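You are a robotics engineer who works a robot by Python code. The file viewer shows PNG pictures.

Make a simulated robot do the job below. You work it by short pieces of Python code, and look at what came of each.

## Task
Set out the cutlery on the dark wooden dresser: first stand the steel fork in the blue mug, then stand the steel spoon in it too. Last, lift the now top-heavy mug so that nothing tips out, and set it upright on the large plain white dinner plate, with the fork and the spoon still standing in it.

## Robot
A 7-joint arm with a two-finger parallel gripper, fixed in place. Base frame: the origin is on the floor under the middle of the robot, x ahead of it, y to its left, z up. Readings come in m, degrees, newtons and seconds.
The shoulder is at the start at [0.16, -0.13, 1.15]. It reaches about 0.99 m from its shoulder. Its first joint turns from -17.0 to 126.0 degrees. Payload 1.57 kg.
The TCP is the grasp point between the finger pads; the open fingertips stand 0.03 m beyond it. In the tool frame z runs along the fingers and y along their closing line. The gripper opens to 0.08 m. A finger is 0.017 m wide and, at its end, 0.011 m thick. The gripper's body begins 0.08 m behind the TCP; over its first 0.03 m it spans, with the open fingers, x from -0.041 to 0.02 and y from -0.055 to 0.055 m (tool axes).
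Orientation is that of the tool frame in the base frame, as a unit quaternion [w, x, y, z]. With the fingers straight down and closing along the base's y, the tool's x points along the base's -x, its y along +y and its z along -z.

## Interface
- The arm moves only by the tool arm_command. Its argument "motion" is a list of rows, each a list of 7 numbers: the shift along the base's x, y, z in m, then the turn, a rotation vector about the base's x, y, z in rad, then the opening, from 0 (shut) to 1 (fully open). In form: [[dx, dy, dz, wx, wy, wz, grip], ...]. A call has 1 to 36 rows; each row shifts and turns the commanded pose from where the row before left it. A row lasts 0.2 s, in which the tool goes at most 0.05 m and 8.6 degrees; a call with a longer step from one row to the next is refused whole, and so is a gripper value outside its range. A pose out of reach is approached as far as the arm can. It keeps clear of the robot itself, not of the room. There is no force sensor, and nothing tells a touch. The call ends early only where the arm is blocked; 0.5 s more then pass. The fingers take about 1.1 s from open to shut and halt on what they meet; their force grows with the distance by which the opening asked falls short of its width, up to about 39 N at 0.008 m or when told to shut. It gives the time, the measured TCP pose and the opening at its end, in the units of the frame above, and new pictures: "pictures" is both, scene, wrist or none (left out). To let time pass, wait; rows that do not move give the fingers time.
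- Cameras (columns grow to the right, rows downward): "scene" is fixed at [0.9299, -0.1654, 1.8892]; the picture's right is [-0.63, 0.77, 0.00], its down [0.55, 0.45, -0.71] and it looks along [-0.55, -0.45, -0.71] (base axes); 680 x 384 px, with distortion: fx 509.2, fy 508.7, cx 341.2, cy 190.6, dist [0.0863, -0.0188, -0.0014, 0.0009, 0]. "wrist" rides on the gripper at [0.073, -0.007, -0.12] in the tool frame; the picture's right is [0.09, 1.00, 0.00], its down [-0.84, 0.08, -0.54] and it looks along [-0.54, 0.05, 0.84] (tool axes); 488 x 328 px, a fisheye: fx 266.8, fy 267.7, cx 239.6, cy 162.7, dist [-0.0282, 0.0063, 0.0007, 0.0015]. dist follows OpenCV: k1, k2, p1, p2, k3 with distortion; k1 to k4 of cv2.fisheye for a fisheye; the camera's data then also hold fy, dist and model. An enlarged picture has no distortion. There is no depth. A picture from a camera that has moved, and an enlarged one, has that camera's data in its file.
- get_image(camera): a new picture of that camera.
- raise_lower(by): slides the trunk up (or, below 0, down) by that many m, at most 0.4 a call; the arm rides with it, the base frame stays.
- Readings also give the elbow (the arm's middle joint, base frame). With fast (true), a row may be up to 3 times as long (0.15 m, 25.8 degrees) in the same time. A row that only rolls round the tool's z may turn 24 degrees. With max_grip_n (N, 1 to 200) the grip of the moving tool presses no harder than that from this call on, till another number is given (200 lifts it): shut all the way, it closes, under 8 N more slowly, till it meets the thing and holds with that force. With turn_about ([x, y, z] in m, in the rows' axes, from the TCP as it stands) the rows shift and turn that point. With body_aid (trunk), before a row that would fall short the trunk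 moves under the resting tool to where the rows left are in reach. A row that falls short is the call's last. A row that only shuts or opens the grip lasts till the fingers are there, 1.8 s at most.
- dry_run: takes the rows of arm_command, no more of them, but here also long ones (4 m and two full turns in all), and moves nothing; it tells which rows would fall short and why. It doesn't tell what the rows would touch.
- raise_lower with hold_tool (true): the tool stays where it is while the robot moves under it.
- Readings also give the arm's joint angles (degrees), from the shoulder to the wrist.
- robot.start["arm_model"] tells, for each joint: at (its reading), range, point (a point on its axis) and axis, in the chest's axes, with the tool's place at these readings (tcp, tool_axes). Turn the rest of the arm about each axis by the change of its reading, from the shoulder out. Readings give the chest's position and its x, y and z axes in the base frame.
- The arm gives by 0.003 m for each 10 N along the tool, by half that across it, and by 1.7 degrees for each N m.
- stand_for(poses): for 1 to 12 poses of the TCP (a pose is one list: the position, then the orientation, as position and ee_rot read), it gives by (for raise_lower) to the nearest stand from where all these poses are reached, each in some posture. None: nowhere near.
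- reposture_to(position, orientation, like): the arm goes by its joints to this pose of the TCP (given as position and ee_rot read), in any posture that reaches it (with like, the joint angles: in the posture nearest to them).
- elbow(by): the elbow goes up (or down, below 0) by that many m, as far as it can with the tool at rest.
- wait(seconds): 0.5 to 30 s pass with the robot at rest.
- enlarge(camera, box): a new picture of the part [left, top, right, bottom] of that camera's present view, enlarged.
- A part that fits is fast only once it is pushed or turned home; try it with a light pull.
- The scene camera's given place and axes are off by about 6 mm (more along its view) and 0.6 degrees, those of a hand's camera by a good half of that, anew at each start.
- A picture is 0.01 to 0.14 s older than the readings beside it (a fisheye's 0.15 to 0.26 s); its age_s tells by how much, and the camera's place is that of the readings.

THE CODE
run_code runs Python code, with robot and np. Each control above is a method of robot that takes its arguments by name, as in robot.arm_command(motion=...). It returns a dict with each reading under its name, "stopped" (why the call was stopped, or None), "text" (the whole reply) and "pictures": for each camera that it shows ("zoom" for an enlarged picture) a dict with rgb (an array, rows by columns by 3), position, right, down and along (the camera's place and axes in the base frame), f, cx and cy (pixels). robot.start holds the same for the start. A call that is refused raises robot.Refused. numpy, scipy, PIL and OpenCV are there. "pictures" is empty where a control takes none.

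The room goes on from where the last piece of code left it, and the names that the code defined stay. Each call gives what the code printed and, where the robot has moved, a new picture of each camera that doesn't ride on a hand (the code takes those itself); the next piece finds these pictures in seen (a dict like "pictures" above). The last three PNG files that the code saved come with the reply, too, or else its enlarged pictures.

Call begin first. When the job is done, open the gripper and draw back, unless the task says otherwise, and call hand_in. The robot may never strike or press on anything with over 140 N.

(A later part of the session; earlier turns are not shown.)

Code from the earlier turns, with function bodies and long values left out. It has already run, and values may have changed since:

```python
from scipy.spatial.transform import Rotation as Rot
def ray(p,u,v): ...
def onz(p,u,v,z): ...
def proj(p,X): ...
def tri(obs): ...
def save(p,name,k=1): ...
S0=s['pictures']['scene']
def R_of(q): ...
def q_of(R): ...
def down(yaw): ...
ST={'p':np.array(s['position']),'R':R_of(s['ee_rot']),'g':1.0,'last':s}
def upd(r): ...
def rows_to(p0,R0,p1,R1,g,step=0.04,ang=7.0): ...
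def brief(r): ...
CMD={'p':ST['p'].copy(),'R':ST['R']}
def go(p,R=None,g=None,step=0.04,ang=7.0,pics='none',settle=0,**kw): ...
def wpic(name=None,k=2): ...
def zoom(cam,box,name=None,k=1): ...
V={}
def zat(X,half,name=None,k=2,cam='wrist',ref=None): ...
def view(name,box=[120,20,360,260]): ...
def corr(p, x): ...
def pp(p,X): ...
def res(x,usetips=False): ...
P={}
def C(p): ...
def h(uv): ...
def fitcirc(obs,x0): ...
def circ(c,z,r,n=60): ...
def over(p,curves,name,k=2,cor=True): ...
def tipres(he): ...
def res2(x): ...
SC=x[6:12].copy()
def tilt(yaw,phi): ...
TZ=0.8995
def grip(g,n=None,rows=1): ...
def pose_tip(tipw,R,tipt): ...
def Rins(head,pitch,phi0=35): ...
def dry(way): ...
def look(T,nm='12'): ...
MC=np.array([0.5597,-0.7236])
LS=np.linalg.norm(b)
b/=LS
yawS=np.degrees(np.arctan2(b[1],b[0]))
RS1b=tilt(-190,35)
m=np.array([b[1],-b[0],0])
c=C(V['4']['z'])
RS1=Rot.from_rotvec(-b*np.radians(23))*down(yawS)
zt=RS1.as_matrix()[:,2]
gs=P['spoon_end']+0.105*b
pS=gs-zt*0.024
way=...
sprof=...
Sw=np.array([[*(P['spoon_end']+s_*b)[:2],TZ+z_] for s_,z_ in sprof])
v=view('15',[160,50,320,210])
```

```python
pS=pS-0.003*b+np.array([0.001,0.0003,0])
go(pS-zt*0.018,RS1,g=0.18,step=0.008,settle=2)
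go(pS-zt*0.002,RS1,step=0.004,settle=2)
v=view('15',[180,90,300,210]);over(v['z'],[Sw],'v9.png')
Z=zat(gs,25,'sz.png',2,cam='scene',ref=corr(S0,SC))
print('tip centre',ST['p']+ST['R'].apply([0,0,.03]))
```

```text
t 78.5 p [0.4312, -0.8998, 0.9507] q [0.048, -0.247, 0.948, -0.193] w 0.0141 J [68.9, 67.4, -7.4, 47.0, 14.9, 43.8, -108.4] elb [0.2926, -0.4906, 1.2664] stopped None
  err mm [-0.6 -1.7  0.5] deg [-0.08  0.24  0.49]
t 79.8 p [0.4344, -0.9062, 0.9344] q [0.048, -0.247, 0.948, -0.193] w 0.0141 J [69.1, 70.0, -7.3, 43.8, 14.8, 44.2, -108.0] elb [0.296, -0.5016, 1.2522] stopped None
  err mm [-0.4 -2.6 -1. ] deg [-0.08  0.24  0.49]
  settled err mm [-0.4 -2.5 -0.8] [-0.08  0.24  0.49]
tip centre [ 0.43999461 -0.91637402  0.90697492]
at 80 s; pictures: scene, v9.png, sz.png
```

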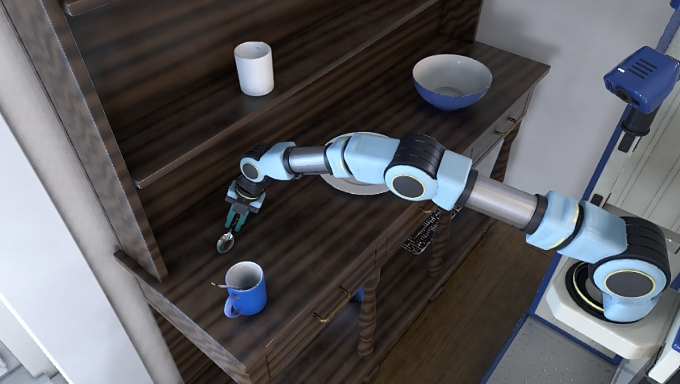

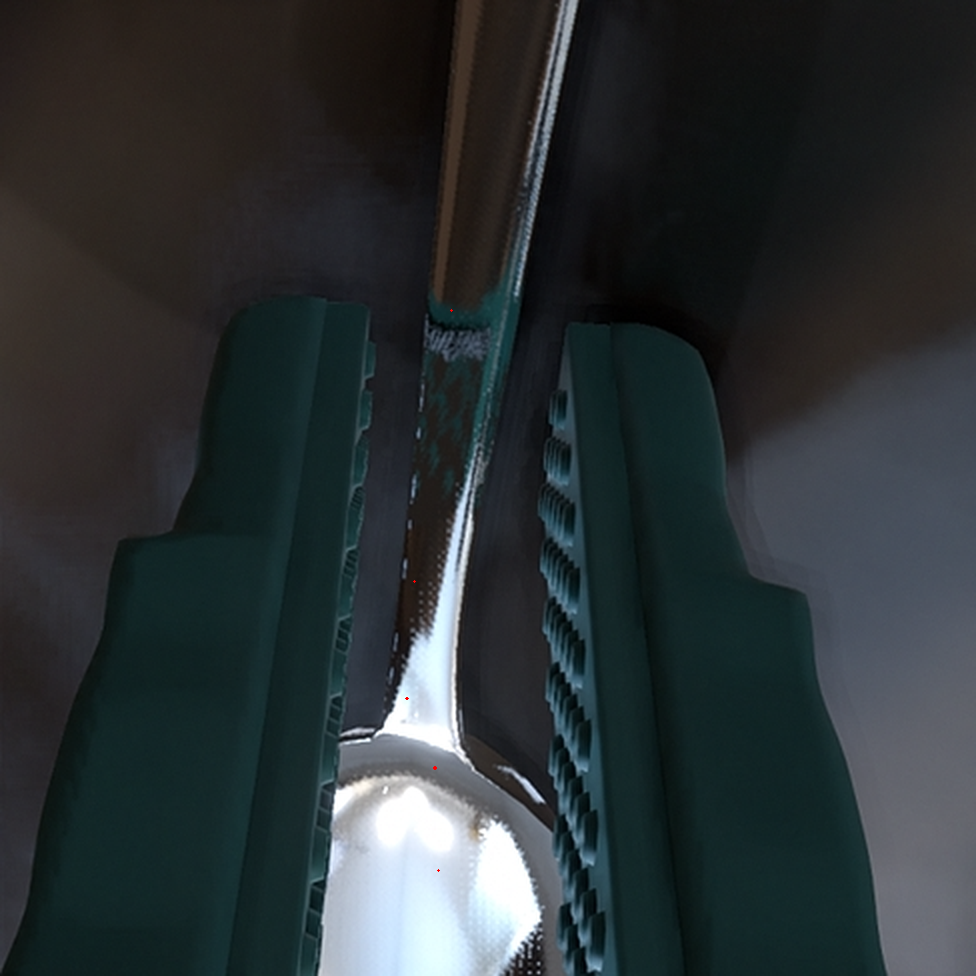

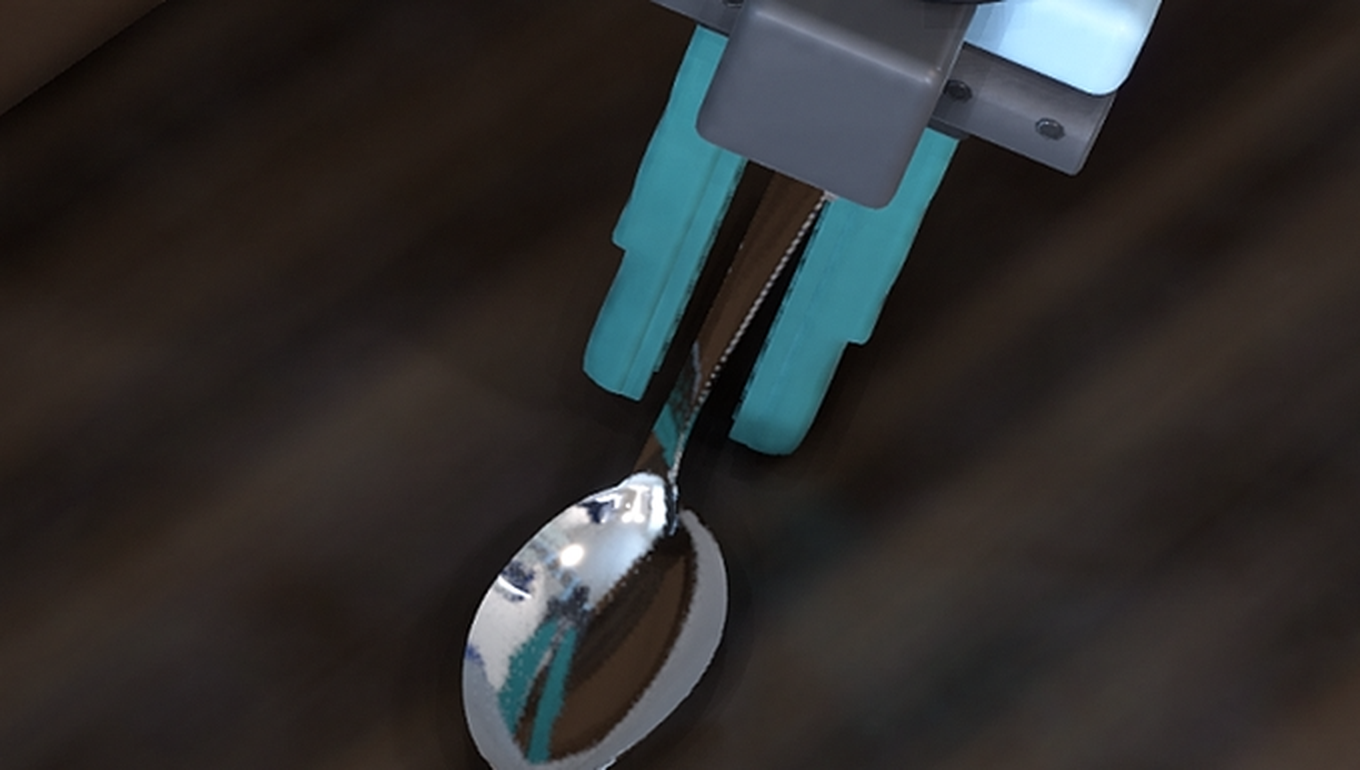

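```python
grip(0.13)
go(pS+zt*0.0005,RS1,step=0.003,settle=2)
grip(0.0,25,3)
GS=dict(p=ST['p'].copy(),R=ST['R'])
go(CMD['p']+[0,0.003,0.015],step=0.004,settle=2)
v=view('15',[180,90,300,210]);save(v['z'],'v9.png',2)
Z=zat(gs,35,'sz.png',2,cam='scene',ref=corr(S0,SC))
```

```text
t 81.0 p [0.4341, -0.9061, 0.9344] q [0.048, -0.247, 0.948, -0.193] w 0.0102 J [69.1, 70.0, -7.3, 43.9, 14.8, 44.2, -108.0] elb [0.296, -0.5016, 1.2522] stopped None
t 81.7 p [0.4344, -0.9055, 0.9337] q [0.048, -0.247, 0.948, -0.193] w 0.0101 J [69.1, 70.2, -7.3, 43.7, 14.8, 44.2, -108.0] elb [0.2954, -0.4955, 1.2474] stopped None
  err mm [-0.9 -1.1  0.6] deg [-0.08  0.24  0.49]
t 82.9 p [0.4344, -0.906, 0.9335] q [0.049, -0.245, 0.949, -0.193] w 0.0059 J [69.2, 70.4, -7.2, 43.4, 14.9, 44.3, -108.0] elb [0.296, -0.4987, 1.2501] stopped None
t 84.2 p [0.4334, -0.9014, 0.9476] q [0.049, -0.245, 0.949, -0.193] w 0.0059 J [68.9, 68.5, -7.2, 45.1, 14.6, 44.5, -107.8] elb [0.2982, -0.4976, 1.2597] stopped None
  err mm [-1.9  0.  -0.5] deg [-0.02  0.09  0.27]
  settled err mm [-1.8  0.  -0.5] [-0.02  0.09  0.27]
at 85 s; pictures: scene, v9.png, sz.png
```

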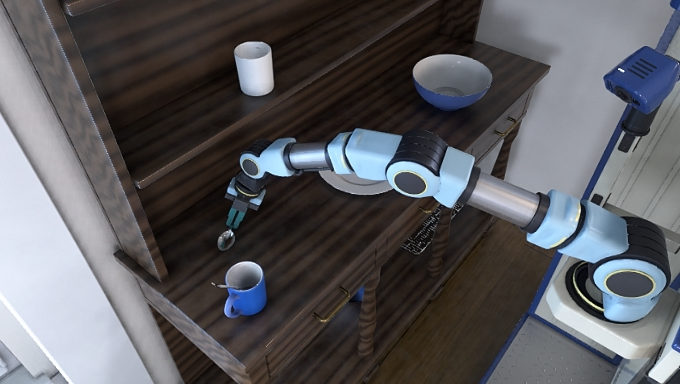

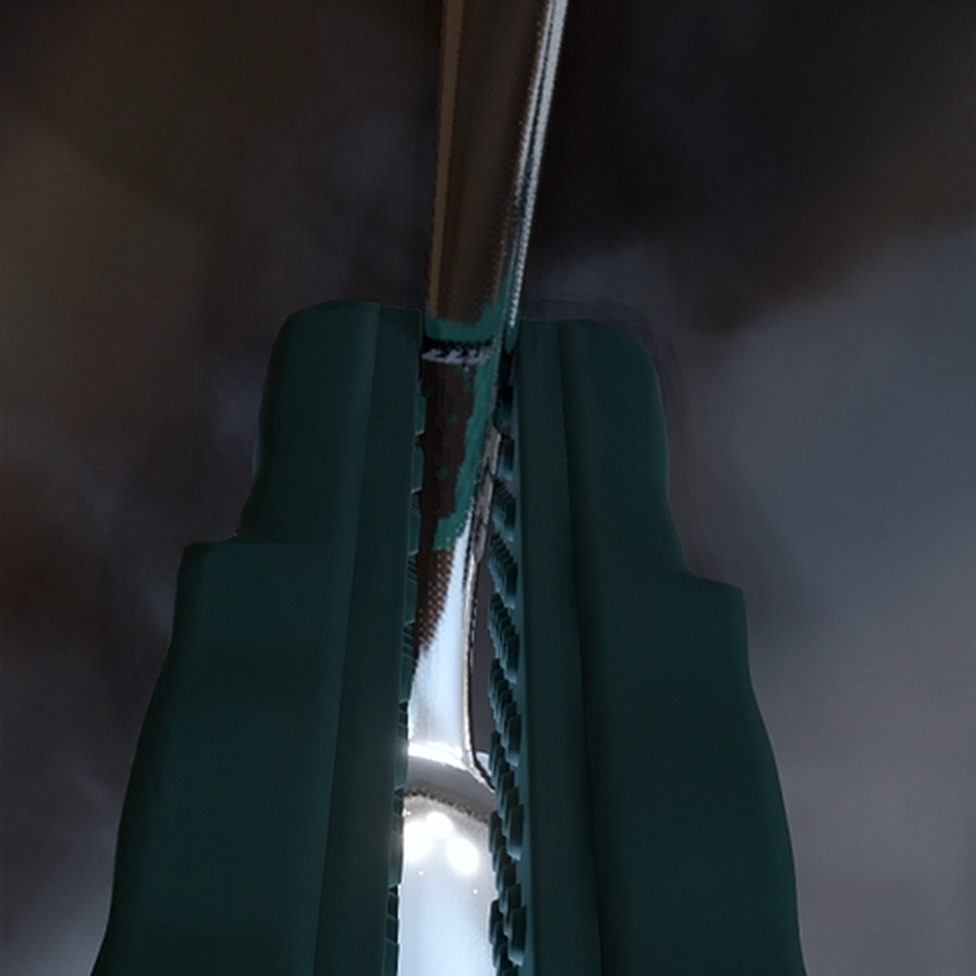

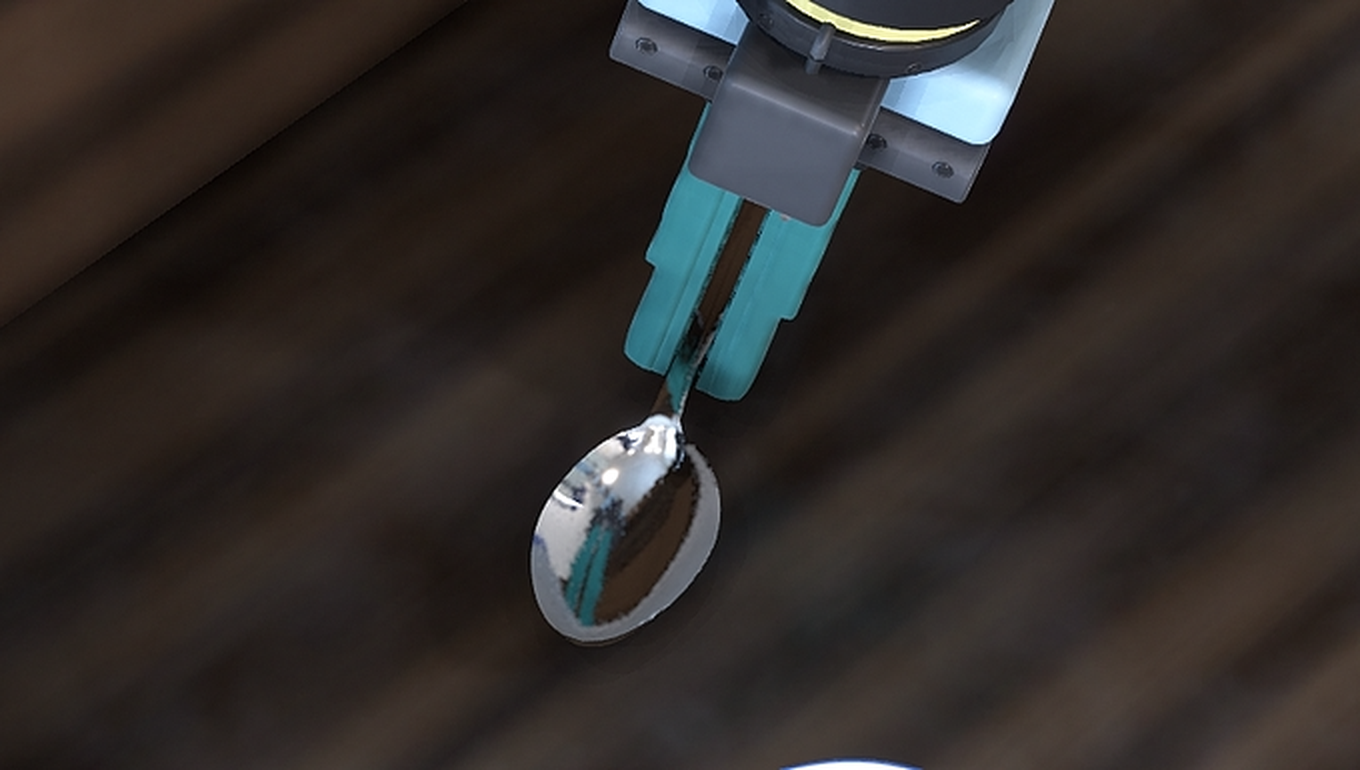

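```python
St=GS['R'].inv().apply(Sw-GS['p']);print(St.round(4))
dyaw=-67.5-yawS
RS2=Rot.from_euler('z',dyaw,degrees=True)*RS1
end2=np.array([0.30,-0.65,Sw[0,2]])
pS2=end2-RS2.apply(St[0]);pS2[2]=pS[2]+0.0005;print(pS2)
way=[([0.37,-0.82,0.955],RS1),(pS2+[0,0,0.022],RS2),(pS2,RS2)]
dry(way)
go(*way[0],step=0.015)
go(*way[1],step=0.015,ang=5)
go(pS2+[0,0,0.004],step=0.005,settle=2)
v=view('16',[160,50,320,210]);save(v['z'],'v9.png',2)
Z=zat(pS2,45,'sz.png',2,cam='scene',ref=corr(S0,SC))
```

```text
[[ 0.1015  0.006   0.0335]
 [ 0.0735  0.0055  0.0326]
 [ 0.0425  0.0034  0.028 ]
 [ 0.0095  0.0013  0.0234]
 [-0.0135  0.0003  0.0213]
 [-0.0255  0.0005  0.022 ]
 [-0.0385  0.0038  0.0298]
 [-0.0535  0.0053  0.0335]
 [-0.0705  0.004   0.0308]
 [-0.0875  0.0005  0.0227]]
[ 0.34579477 -0.74087836  0.93409212]
every row is in reach
t 86.6 p [0.3704, -0.82, 0.9559] q [0.049, -0.245, 0.949, -0.193] w 0.0059 J [72.4, 51.7, -4.0, 79.5, 18.2, 27.4, -118.0] elb [0.2587, -0.4553, 1.3682] stopped None
  err mm [0.4 0.  0.9] deg [-0.02  0.09  0.27]
t 91.1 p [0.3455, -0.7404, 0.9585] q [-0.114, 0.542, 0.816, -0.167] w 0.0059 J [35.4, 65.1, -55.3, 79.3, 31.0, 54.6, -19.0] elb [0.447, -0.3724, 1.3021] stopped None
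  err mm [-0.3  0.5  2.4] deg [0.14 0.41 0.26]
t 92.3 p [0.3454, -0.741, 0.9407] q [-0.114, 0.541, 0.816, -0.168] w 0.0059 J [35.9, 66.4, -54.2, 79.4, 31.5, 53.0, -18.7] elb [0.4473, -0.3778, 1.2896] stopped None
  err mm [-0.4 -0.1  2.6] deg [0.06 0.49 0.36]
  settled err mm [-0.4 -0.2  2.7] [0.06 0.49 0.36]
at 93 s; pictures: scene, v9.png, sz.png
```

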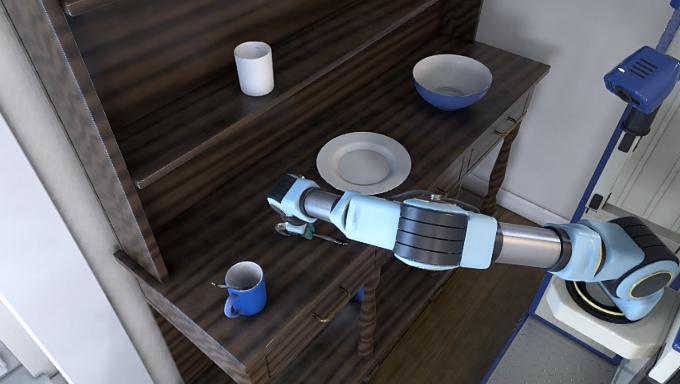

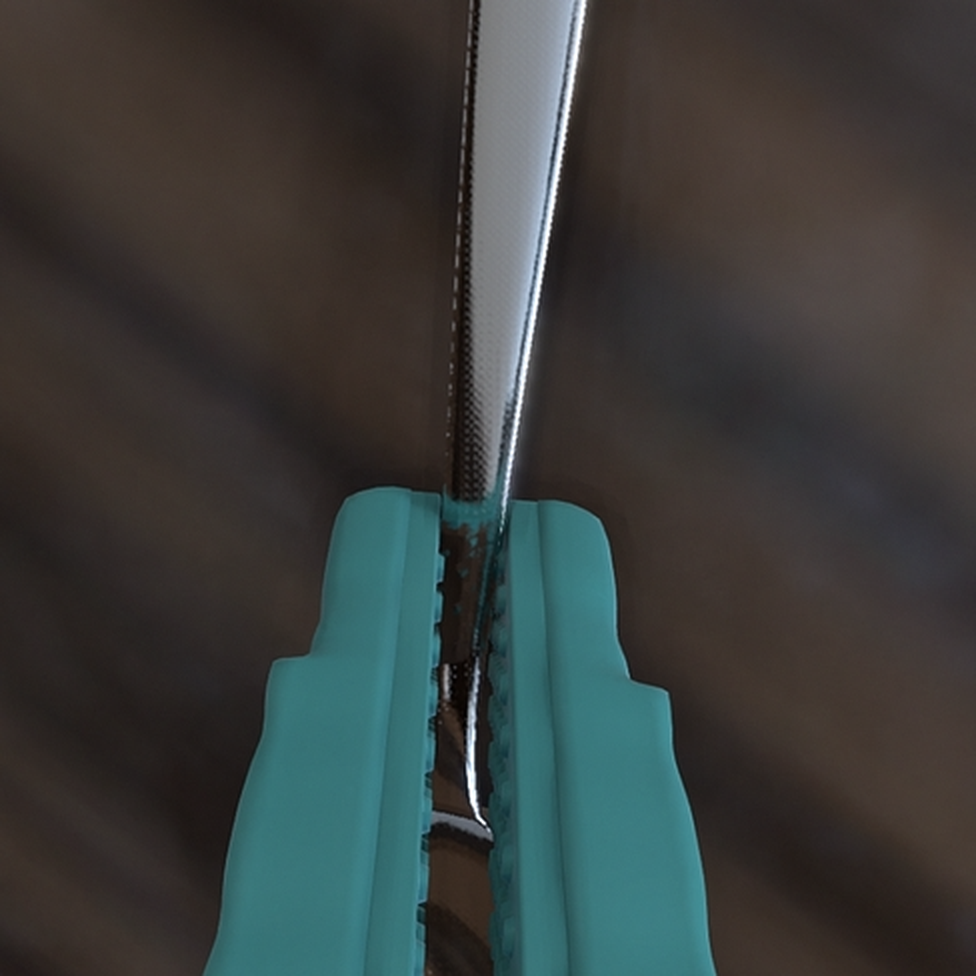

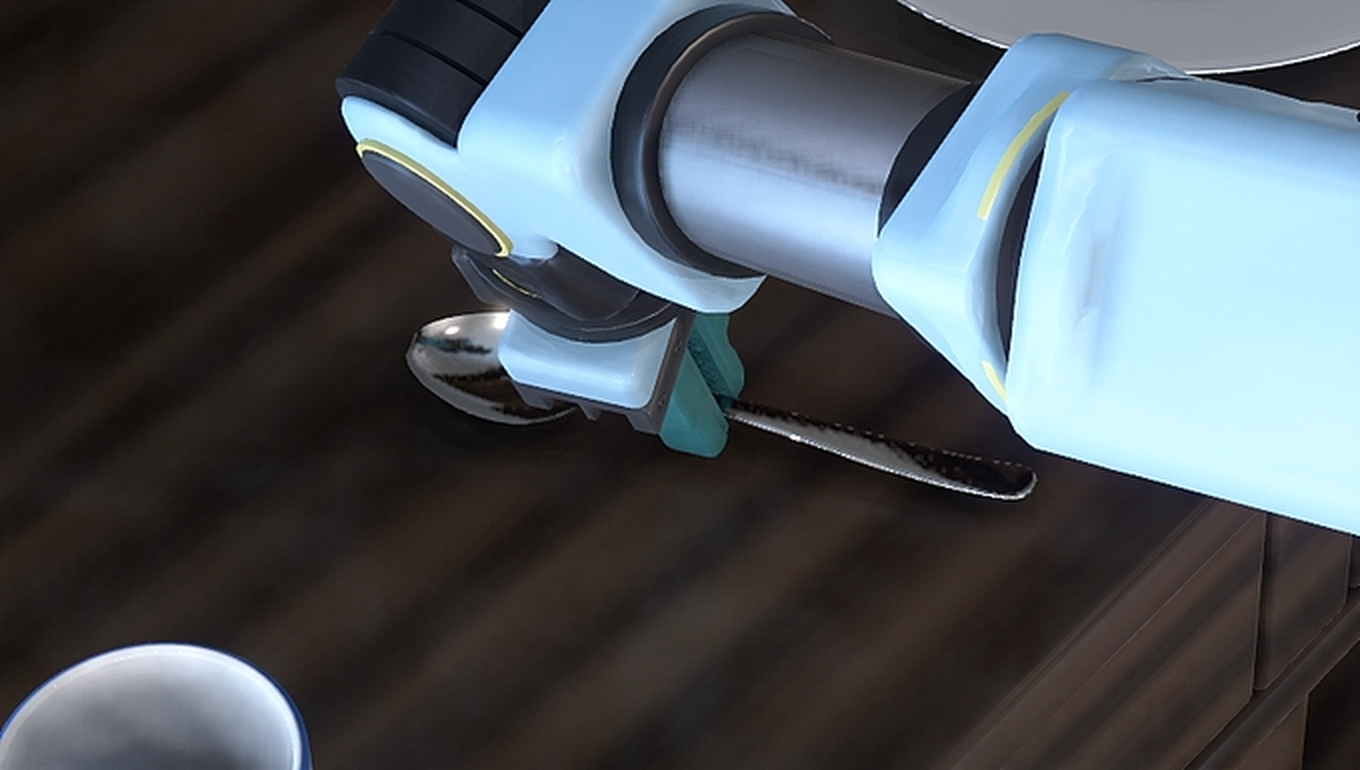

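```python
go(pS2+[0,0,-0.0012],step=0.002,settle=2)
grip(0.15,rows=2)
zt2=RS2.as_matrix()[:,2]
go(CMD['p']-zt2*0.02,step=0.005)
go(CMD['p']-zt2*0.04,g=0.6,step=0.015)
go([0.31,-0.70,1.06],down(-67.5),g=1.0,step=0.02,ang=5,settle=3)
v=view('17');save(v['z'],'v17.png',2)
go([0.33,-0.74,1.06],down(-5),step=0.02,ang=7,settle=1)
v=view('18');save(v['z'],'v18.png',2)
```

```text
t 94.0 p [0.3443, -0.7398, 0.9352] q [-0.114, 0.541, 0.816, -0.168] w 0.0059 J [36.0, 66.8, -53.9, 79.5, 31.6, 52.5, -18.7] elb [0.4489, -0.3783, 1.2886] stopped None
  err mm [-1.5  1.1  2.3] deg [0.06 0.49 0.36]
t 94.8 p [0.3444, -0.74, 0.9354] q [-0.114, 0.541, 0.816, -0.168] w 0.0119 J [36.0, 66.8, -53.9, 79.4, 31.6, 52.7, -18.6] elb [0.4489, -0.3783, 1.2886] stopped None
t 96.1 p [0.3522, -0.7382, 0.9533] q [-0.114, 0.541, 0.816, -0.168] w 0.0119 J [35.0, 65.3, -54.6, 79.3, 30.6, 54.3, -18.0] elb [0.4502, -0.3724, 1.2991] stopped None
  err mm [-0.8 -0.3  2. ] deg [0.06 0.49 0.36]
t 97.1 p [0.3658, -0.731, 0.9896] q [-0.114, 0.541, 0.816, -0.168] w 0.0479 J [33.2, 62.3, -56.0, 78.8, 28.5, 57.8, -16.9] elb [0.4505, -0.3572, 1.3179] stopped None
  err mm [-1.7  0.9  1.5] deg [0.06 0.49 0.36]
t 98.8 p [0.3073, -0.6977, 1.064] q [-0.002, 0.552, 0.834, -0.003] w 0.0794 J [44.5, 45.1, -49.5, 87.6, 36.2, 64.2, -34.6] elb [0.3556, -0.3614, 1.4149] stopped None
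  err mm [-2.7  2.3  4. ] deg [-0.16  0.38  0.5 ]
  settled err mm [-2.2  1.8  4.1] [-0.16  0.38  0.5 ]
t 101.8 p [0.3282, -0.7395, 1.0621] q [-0.001, 0.042, 0.999, 0.0] w 0.0794 J [54.6, 46.3, -34.9, 76.4, 27.0, 65.5, -87.6] elb [0.3229, -0.3975, 1.4026] stopped None
  err mm [-1.8  0.5  2.1] deg [0.   0.11 0.19]
  settled err mm [-1.7  0.6  2.2] [-0.11  0.    0.07]
at 102 s; pictures: scene, v17.png, v18.png
```

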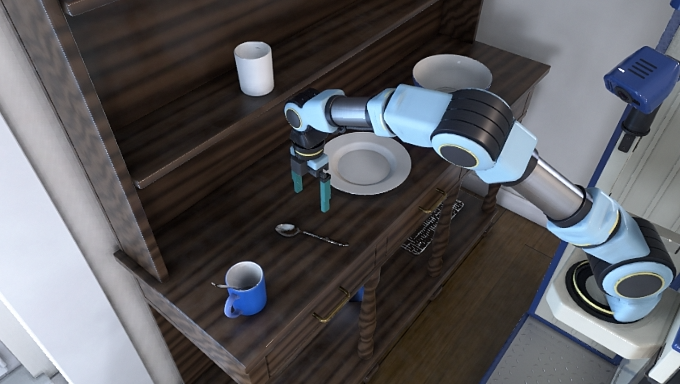

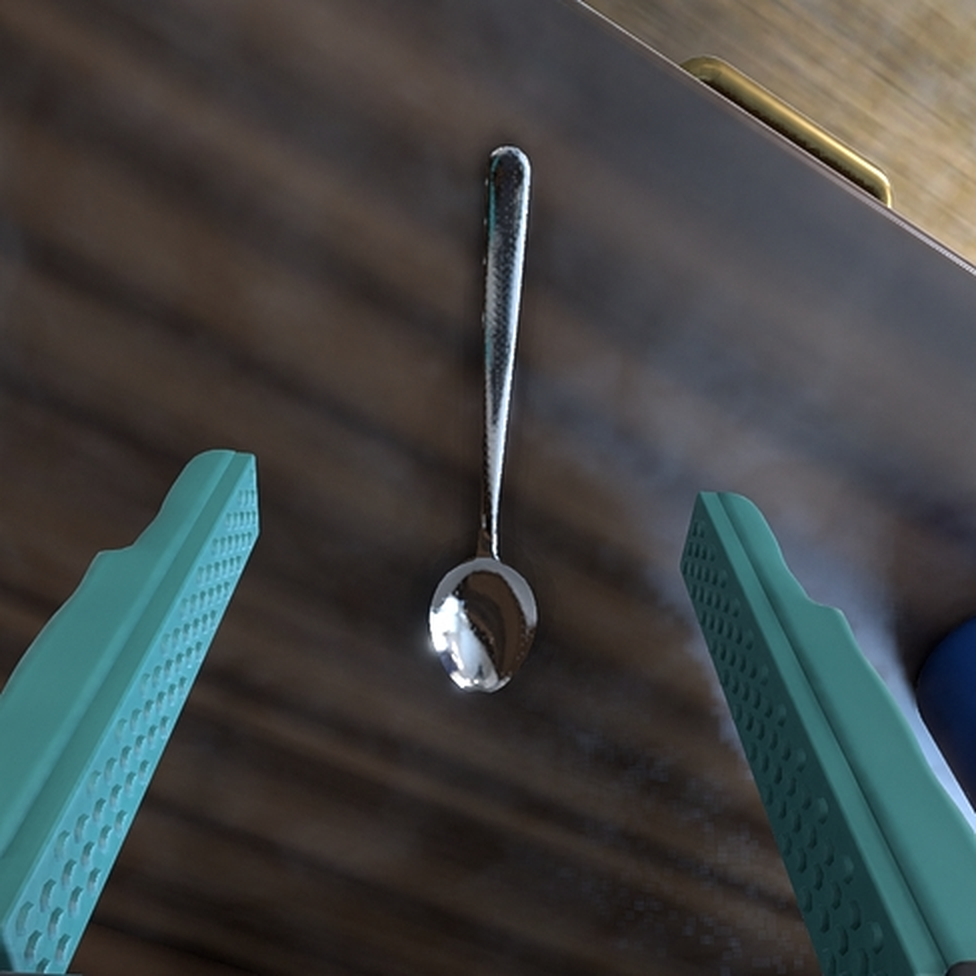

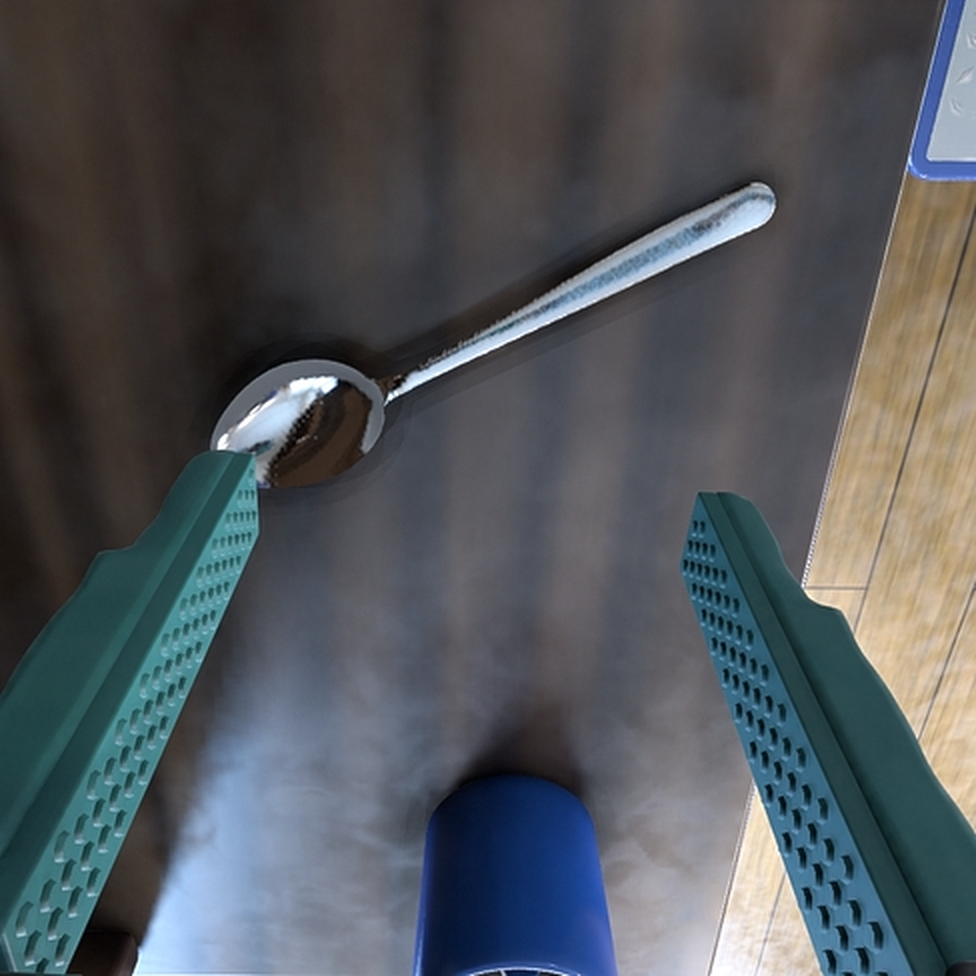

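```python
A,B=C(V['17']['z']),C(V['18']['z'])
e_,r1=tri([(A,*h((510,146))),(B,*h((775,195)))]);n_,r2=tri([(A,*h((487,557))),(B,*h((384,390)))])
print(e_,r1,n_,r2)
e2=onz(A,*h((510,146)),TZ+0.002);n2=onz(A,*h((487,557)),TZ+0.0135);t2=onz(A,*h((479,692)),TZ+0.0128);print(e2,n2,t2)
b2=t2-e2;b2[2]=0;print(np.linalg.norm(b2));b2/=np.linalg.norm(b2);yaw2=np.degrees(np.arctan2(b2[1],b2[0]));print(yaw2)
Sw2=np.array([[*(e2+s_*b2)[:2],TZ+z_] for s_,z_ in sprof])
RG=tilt(yaw2,35)
gp2=e2+0.062*b2
pG=gp2-0.011*b2;pG[2]=0.9295;print(pG)
go([0.31,-0.69,1.05],down(-60),g=0.4,step=0.02,ang=7)
go(pG+[0,0,.06],RG,step=0.02,ang=6)
go(pG+[0,0,.015],RG,step=0.012,settle=2)
v=view('19',[180,90,300,210]);over(v['z'],[Sw2],'v9.png')
```

```text
[ 0.29295984 -0.65253083  0.89763561] [0.0004161173390053164, 0.00041611733900532503] [ 0.34794051 -0.76915479  0.91109738] [0.00030663283288517135, 0.0003066328328849722]
[ 0.29313908 -0.6523085   0.9015    ] [ 0.34774595 -0.76829276  0.913     ] [ 0.37365662 -0.82346692  0.9123    ]
0.18915147287451164
-64.80644151023674
[ 0.31484863 -0.69845712  0.9295    ]
t 104.3 p [0.3082, -0.6899, 1.0526] q [0.0, 0.498, 0.867, 0.0] w 0.0318 J [44.6, 44.3, -47.7, 90.4, 35.9, 61.5, -42.0] elb [0.3552, -0.3635, 1.4209] stopped None
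  err mm [-1.8  0.1  2.6] deg [0.   0.   0.25]
t 106.1 p [0.3141, -0.6971, 0.9906] q [0.251, 0.509, 0.807, -0.163] w 0.0318 J [66.4, 33.5, -13.8, 117.7, 111.9, 14.3, -119.3] elb [0.2551, -0.3683, 1.4632] stopped None
  err mm [-0.7  1.4  1.1] deg [-0.03  0.47  0.19]
t 107.6 p [0.3126, -0.6974, 0.9466] q [0.251, 0.51, 0.806, -0.164] w 0.0318 J [61.7, 40.0, -19.7, 117.8, 124.5, 20.6, -129.3] elb [0.2832, -0.3905, 1.4364] stopped None
  err mm [-2.2  1.1  2.1] deg [-0.11  0.48  0.01]
  settled err mm [-2.3  1.1  2.1] [-0.11  0.48  0.01]
at 108 s; pictures: scene, v9.png
```

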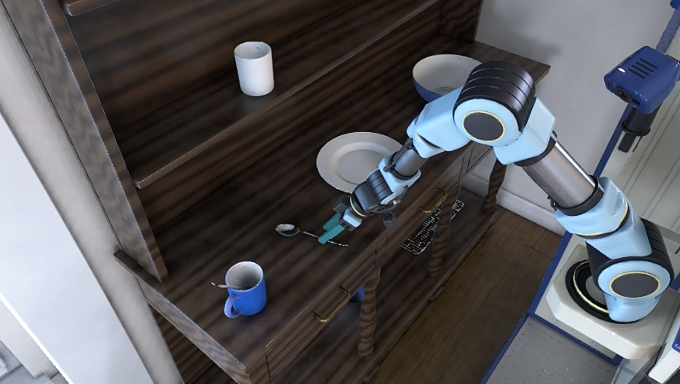

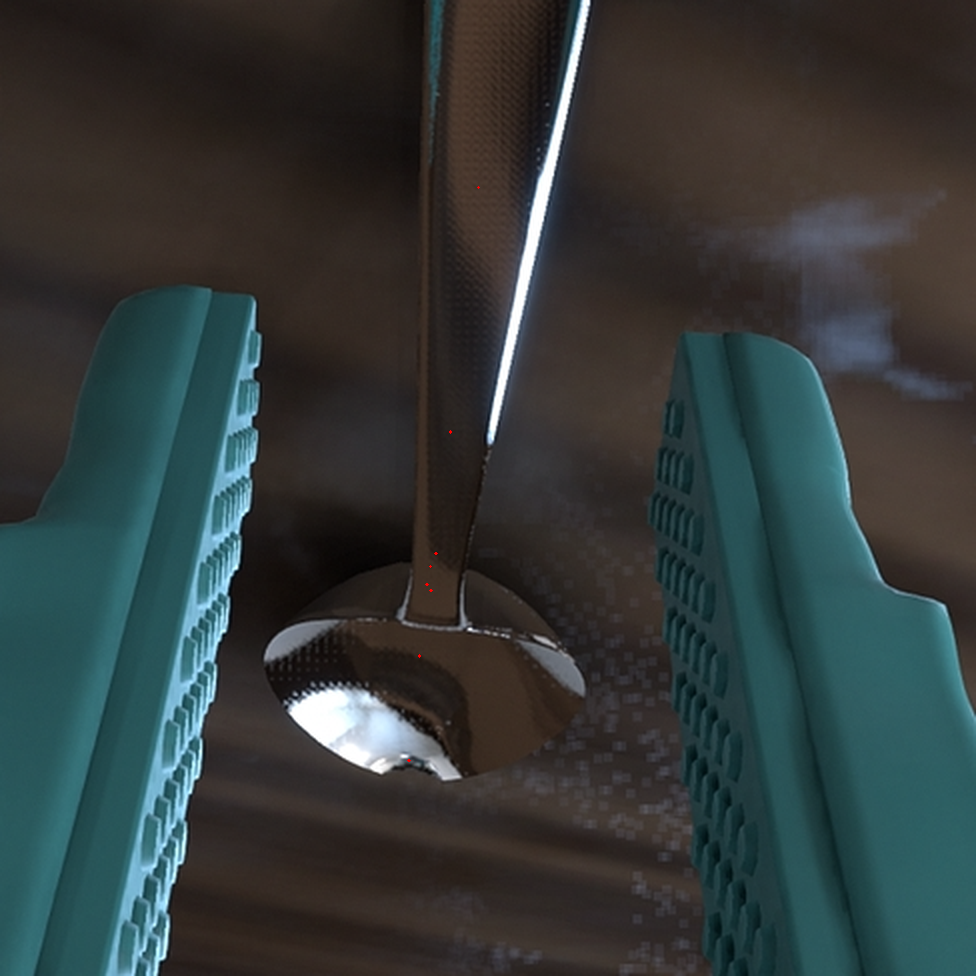

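```python
off=np.array([0.002,-0.0003,0])
go(pG+off+[0,0,.003],RG,step=0.004,settle=2)
for i in range(3):
    dz=ST['p'][2]-0.9296
    if dz<0.0006: break
    go(CMD['p']-[0,0,min(dz,0.004)],step=0.002,settle=2)
grip(0.2);grip(0.0,28,3)
GS2=dict(p=ST['p'].copy(),R=ST['R'])
go(CMD['p']+[0,0,0.03],step=0.008,settle=2)
St2=GS2['R'].inv().apply(Sw2-GS2['p']);print(St2.round(4));St2[:,1]=0
v=view('19',[180,90,300,210]);Snow=ST['p']+ST['R'].apply(St2);over(v['z'],[Snow],'v9.png')
Z=zat(gp2+[0,-.02,.02],45,cam='scene',ref=corr(S0,SC));over(Z,[Snow],'sz.png',cor=SC)
```

```text
t 109.4 p [0.3147, -0.6972, 0.9346] q [0.251, 0.51, 0.806, -0.164] w 0.0318 J [60.5, 41.8, -20.9, 117.6, 126.7, 22.0, -130.5] elb [0.2924, -0.3962, 1.4261] stopped None
  err mm [-2.1  1.6  2.1] deg [-0.11  0.48  0.01]
t 110.5 p [0.3142, -0.6975, 0.9292] q [0.251, 0.511, 0.806, -0.164] w 0.0318 J [60.2, 42.5, -21.3, 117.5, 127.4, 22.6, -130.9] elb [0.2961, -0.3951, 1.4239] stopped None
  err mm [-2.6  1.3  0.7] deg [-0.08  0.46 -0.08]
t 111.3 p [0.3158, -0.6974, 0.9289] q [0.251, 0.51, 0.806, -0.164] w 0.0159 J [60.3, 42.4, -21.2, 117.4, 127.0, 22.3, -130.6] elb [0.2988, -0.3974, 1.4243] stopped None
t 112.5 p [0.3157, -0.6973, 0.929] q [0.251, 0.51, 0.806, -0.164] w 0.0092 J [60.3, 42.4, -21.1, 117.4, 126.9, 22.3, -130.5] elb [0.2979, -0.3938, 1.4226] stopped None
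t 113.8 p [0.3157, -0.6974, 0.9601] q [0.25, 0.51, 0.807, -0.164] w 0.0092 J [62.3, 38.0, -18.6, 117.6, 120.4, 18.6, -125.7] elb [0.2766, -0.381, 1.4414] stopped None
  err mm [-1.1  1.4  1.6] deg [-0.03  0.6   0.05]
[[ 0.0576 -0.001  -0.0054]
 [ 0.034  -0.001   0.0098]
 [ 0.0058 -0.0011  0.0234]
 [-0.0242 -0.0011  0.0382]
 [-0.0444 -0.0011  0.0495]
 [-0.0537 -0.0011  0.057 ]
 [-0.0595 -0.0011  0.0714]
 [-0.0695 -0.001   0.0833]
 [-0.0852 -0.0011  0.0905]
 [-0.1042 -0.0011  0.093 ]]
  settled err mm [-1.3  1.3  1.6] [-0.03  0.6   0.05]
at 114 s; pictures: scene, v9.png, sz.png
```

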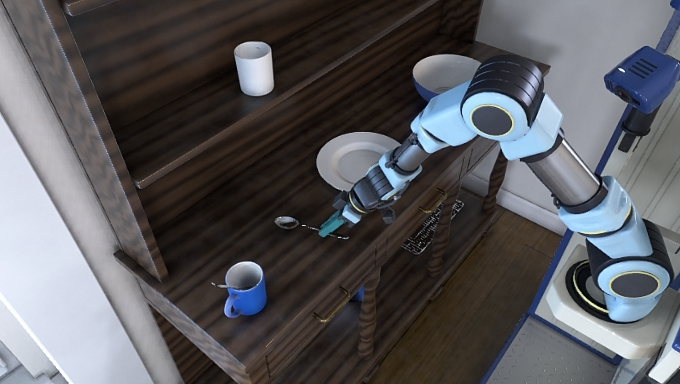

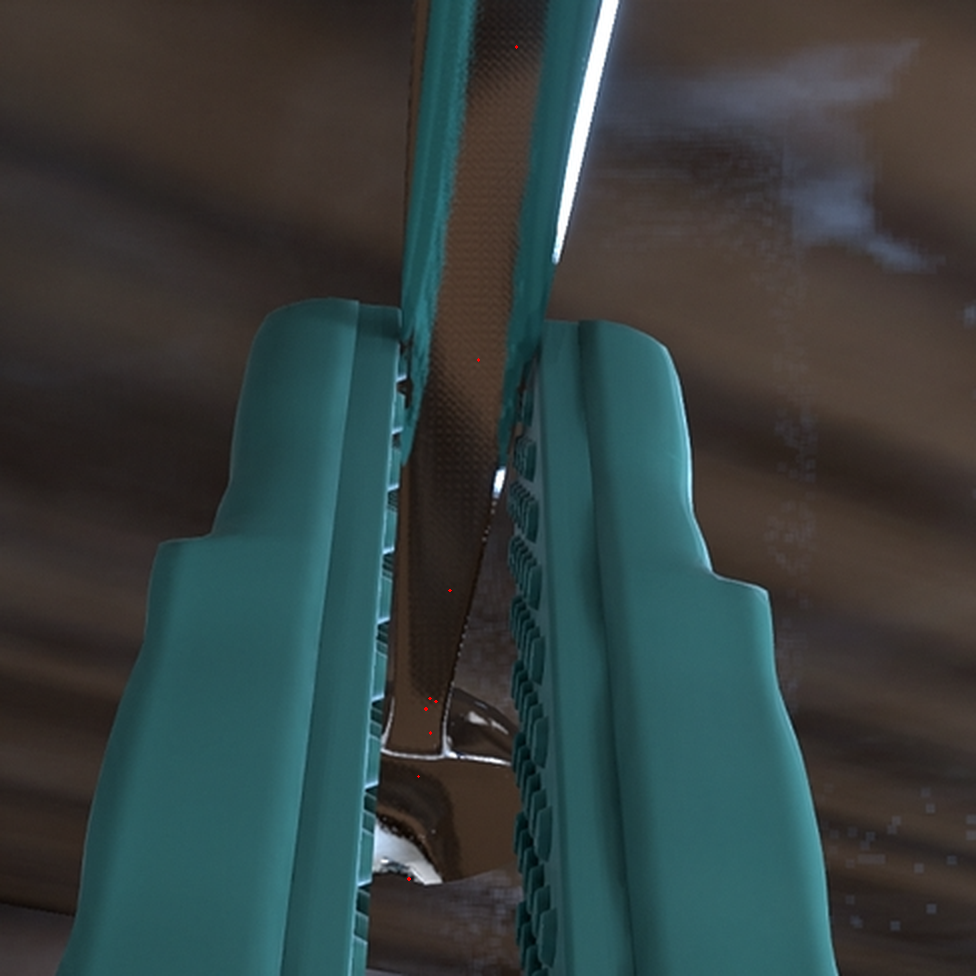

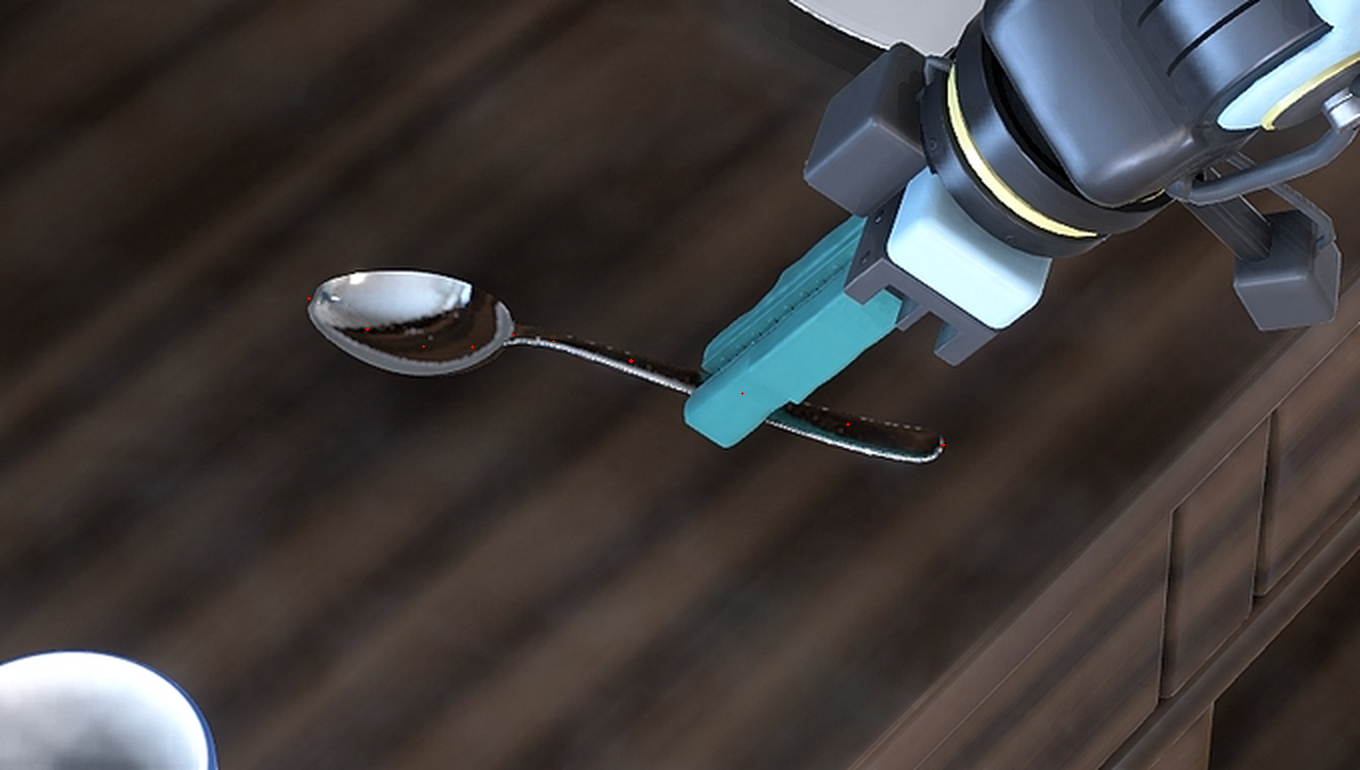

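```python
HD=-195;u=np.array([np.cos(np.radians(HD)),np.sin(np.radians(HD))])
R1=Rins(HD,77);R2=Rins(HD,67)
p_hi=pose_tip([*(MC+0.020*u),1.03],R1,St2[-1]);p_lo=pose_tip([*(MC+0.023*u),0.926],R1,St2[-1])
p_fin=pose_tip([*(MC+0.027*u),0.918],R2,St2[-1])
print(p_hi,p_lo,p_fin);print((p_fin+R2.apply(St2)-[*MC,0]).round(4))
way=[([0.34,-0.66,1.09],tilt(yaw2,25)),([0.38,-0.62,1.20],tilt(-90,-5)),([0.44,-0.66,1.21],tilt(HD,-32)),(p_hi,R1),(p_lo,R1),(p_fin,R2)]
dry(way)
for p_,R_ in way[:4]:
    r=go(p_,R_,step=0.02,ang=4.5)
    if r['stopped']: break
look(St2,'20')
```

```text
[ 0.55502666 -0.72234778  1.16886225] [ 0.55212888 -0.72157132  1.06486225] [ 0.57133422 -0.72671738  1.0521198 ]
[[ 5.6000e-02 -1.5000e-02  1.0872e+00]
 [ 4.4500e-02 -1.1900e-02  1.0619e+00]
 [ 2.8300e-02 -7.6000e-03  1.0353e+00]
 [ 1.1400e-02 -3.1000e-03  1.0069e+00]
 [ 6.0000e-04 -2.0000e-04  9.8670e-01]
 [-3.2000e-03  9.0000e-04  9.7530e-01]
 [-6.0000e-04  2.0000e-04  9.6000e-01]
 [-2.7000e-03  7.0000e-04  9.4460e-01]
 [-1.1800e-02  3.2000e-03  9.3020e-01]
 [-2.6100e-02  7.0000e-03  9.1800e-01]]
every row is in reach
t 116.4 p [0.3382, -0.6608, 1.0932] q [0.178, 0.521, 0.827, -0.117] w 0.0091 J [41.6, 24.8, -38.8, 112.4, 42.1, 28.7, -44.0] elb [0.2917, -0.2791, 1.5014] stopped None
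  err mm [-1.8 -0.8  3.2] deg [0.18 0.59 0.28]
t 118.8 p [0.3774, -0.6197, 1.2015] q [-0.035, 0.703, 0.709, 0.029] w 0.0091 J [31.7, 33.5, -54.6, 83.7, 27.2, 82.0, 1.6] elb [0.3465, -0.282, 1.4754] stopped None
  err mm [-2.6  0.3  1.5] deg [0.19 0.46 0.51]
t 124.0 p [0.4377, -0.6613, 1.2111] q [0.037, 0.954, -0.122, 0.273] w 0.0092 J [28.9, 34.9, -64.7, 92.4, 66.0, 73.3, 85.9] elb [0.3578, -0.277, 1.4709] stopped None
  err mm [-2.3 -1.3  1.1] deg [-0.21  0.09  0.36]
t 125.9 p [0.5531, -0.7232, 1.1685] q [0.046, 0.926, -0.12, 0.356] w 0.0092 J [35.0, 46.5, -54.5, 79.7, 82.5, 69.0, 87.8] elb [0.3921, -0.3324, 1.411] stopped None
  err mm [-1.9 -0.9 -0.4] deg [-0.   -0.06  0.24]
  settled err mm [-1.7  0.5 -0.1] [-0.07 -0.09  0.08]
tip [-0.0208  0.0055  1.0299]
at 126 s; pictures: scene, v9.png, sz.png
```

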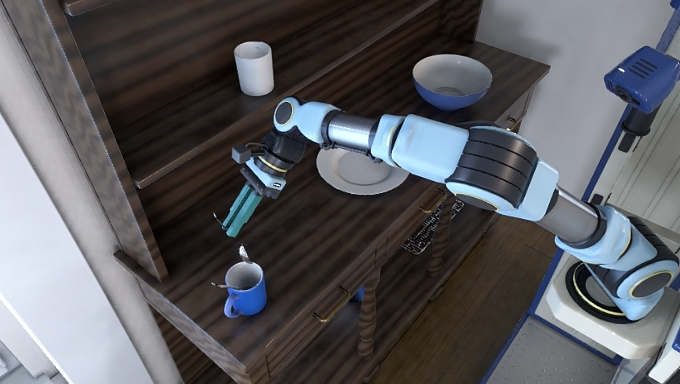

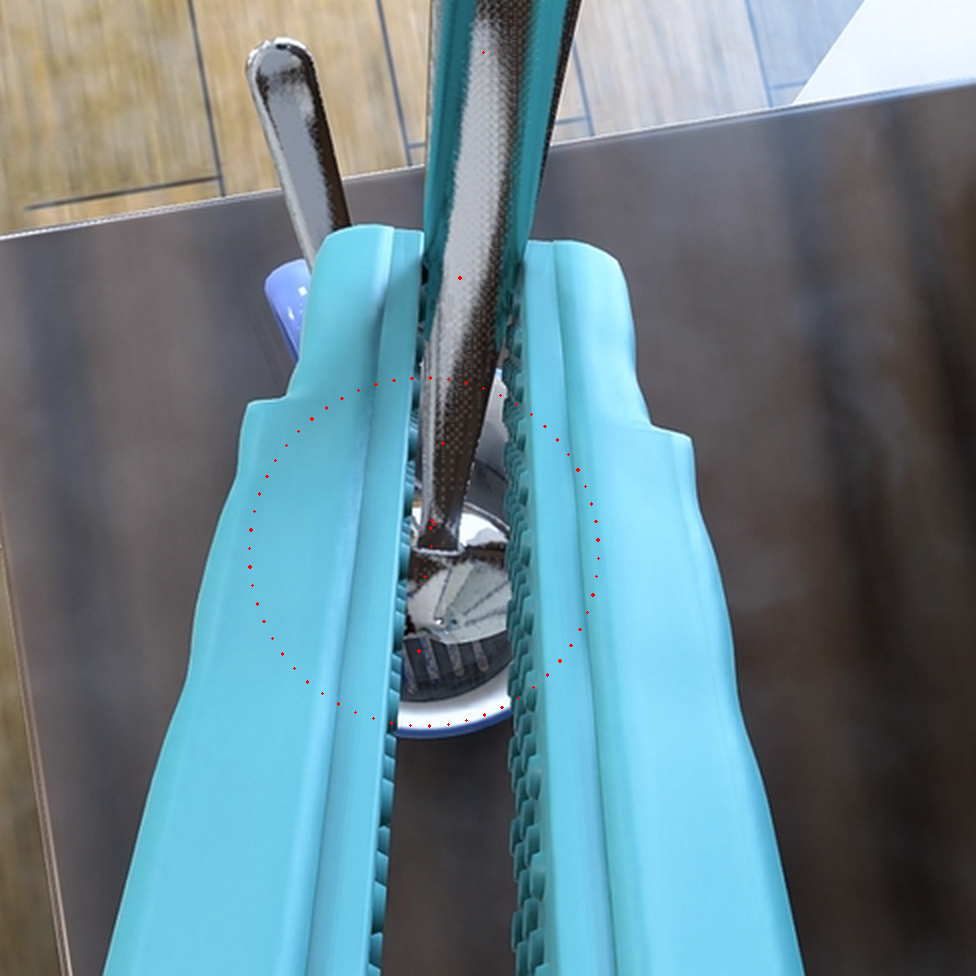

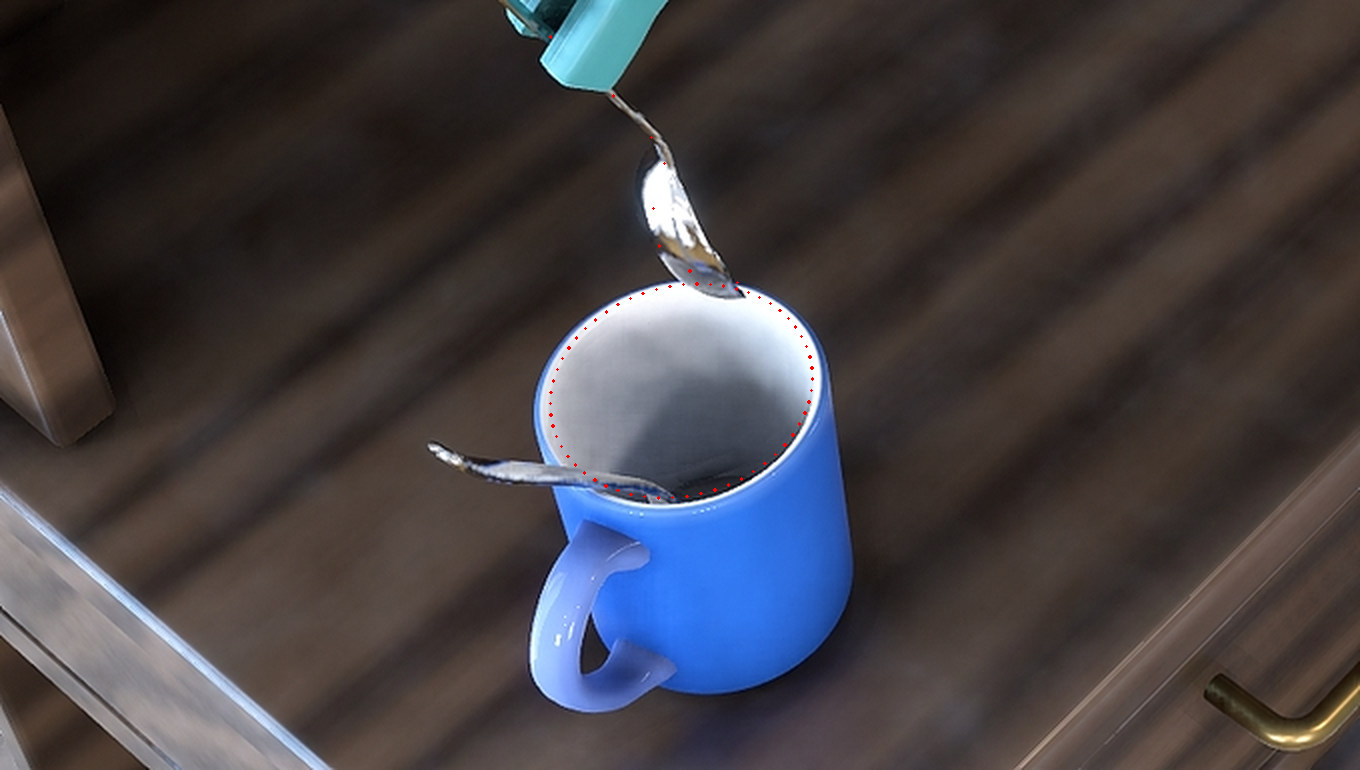

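```python
off=np.array([0.0015,0,0])
go(p_lo+off+[0,0,0.04],R1,step=0.012)
go(p_lo+off+[0,0,0.001],R1,step=0.007,settle=2)
look(St2,'20')
```

```text
t 128.0 p [0.5521, -0.7218, 1.1059] q [0.047, 0.925, -0.121, 0.356] w 0.0092 J [35.7, 49.8, -51.7, 84.2, 87.4, 65.7, 80.6] elb [0.4087, -0.3413, 1.3904] stopped None
  err mm [-1.5 -0.2  1. ] deg [-0.07 -0.09  0.08]
t 129.7 p [0.5501, -0.7223, 1.0665] q [0.047, 0.925, -0.121, 0.356] w 0.0092 J [36.3, 52.4, -50.2, 85.7, 90.7, 64.3, 76.7] elb [0.4125, -0.352, 1.3753] stopped None
  err mm [-3.5 -0.7  0.6] deg [-0.07 -0.09  0.08]
  settled err mm [-3.4 -0.7  0.8] [-0.07 -0.09  0.08]
tip [-0.0239  0.005   0.9278]
at 130 s; pictures: scene, v9.png, sz.png
```

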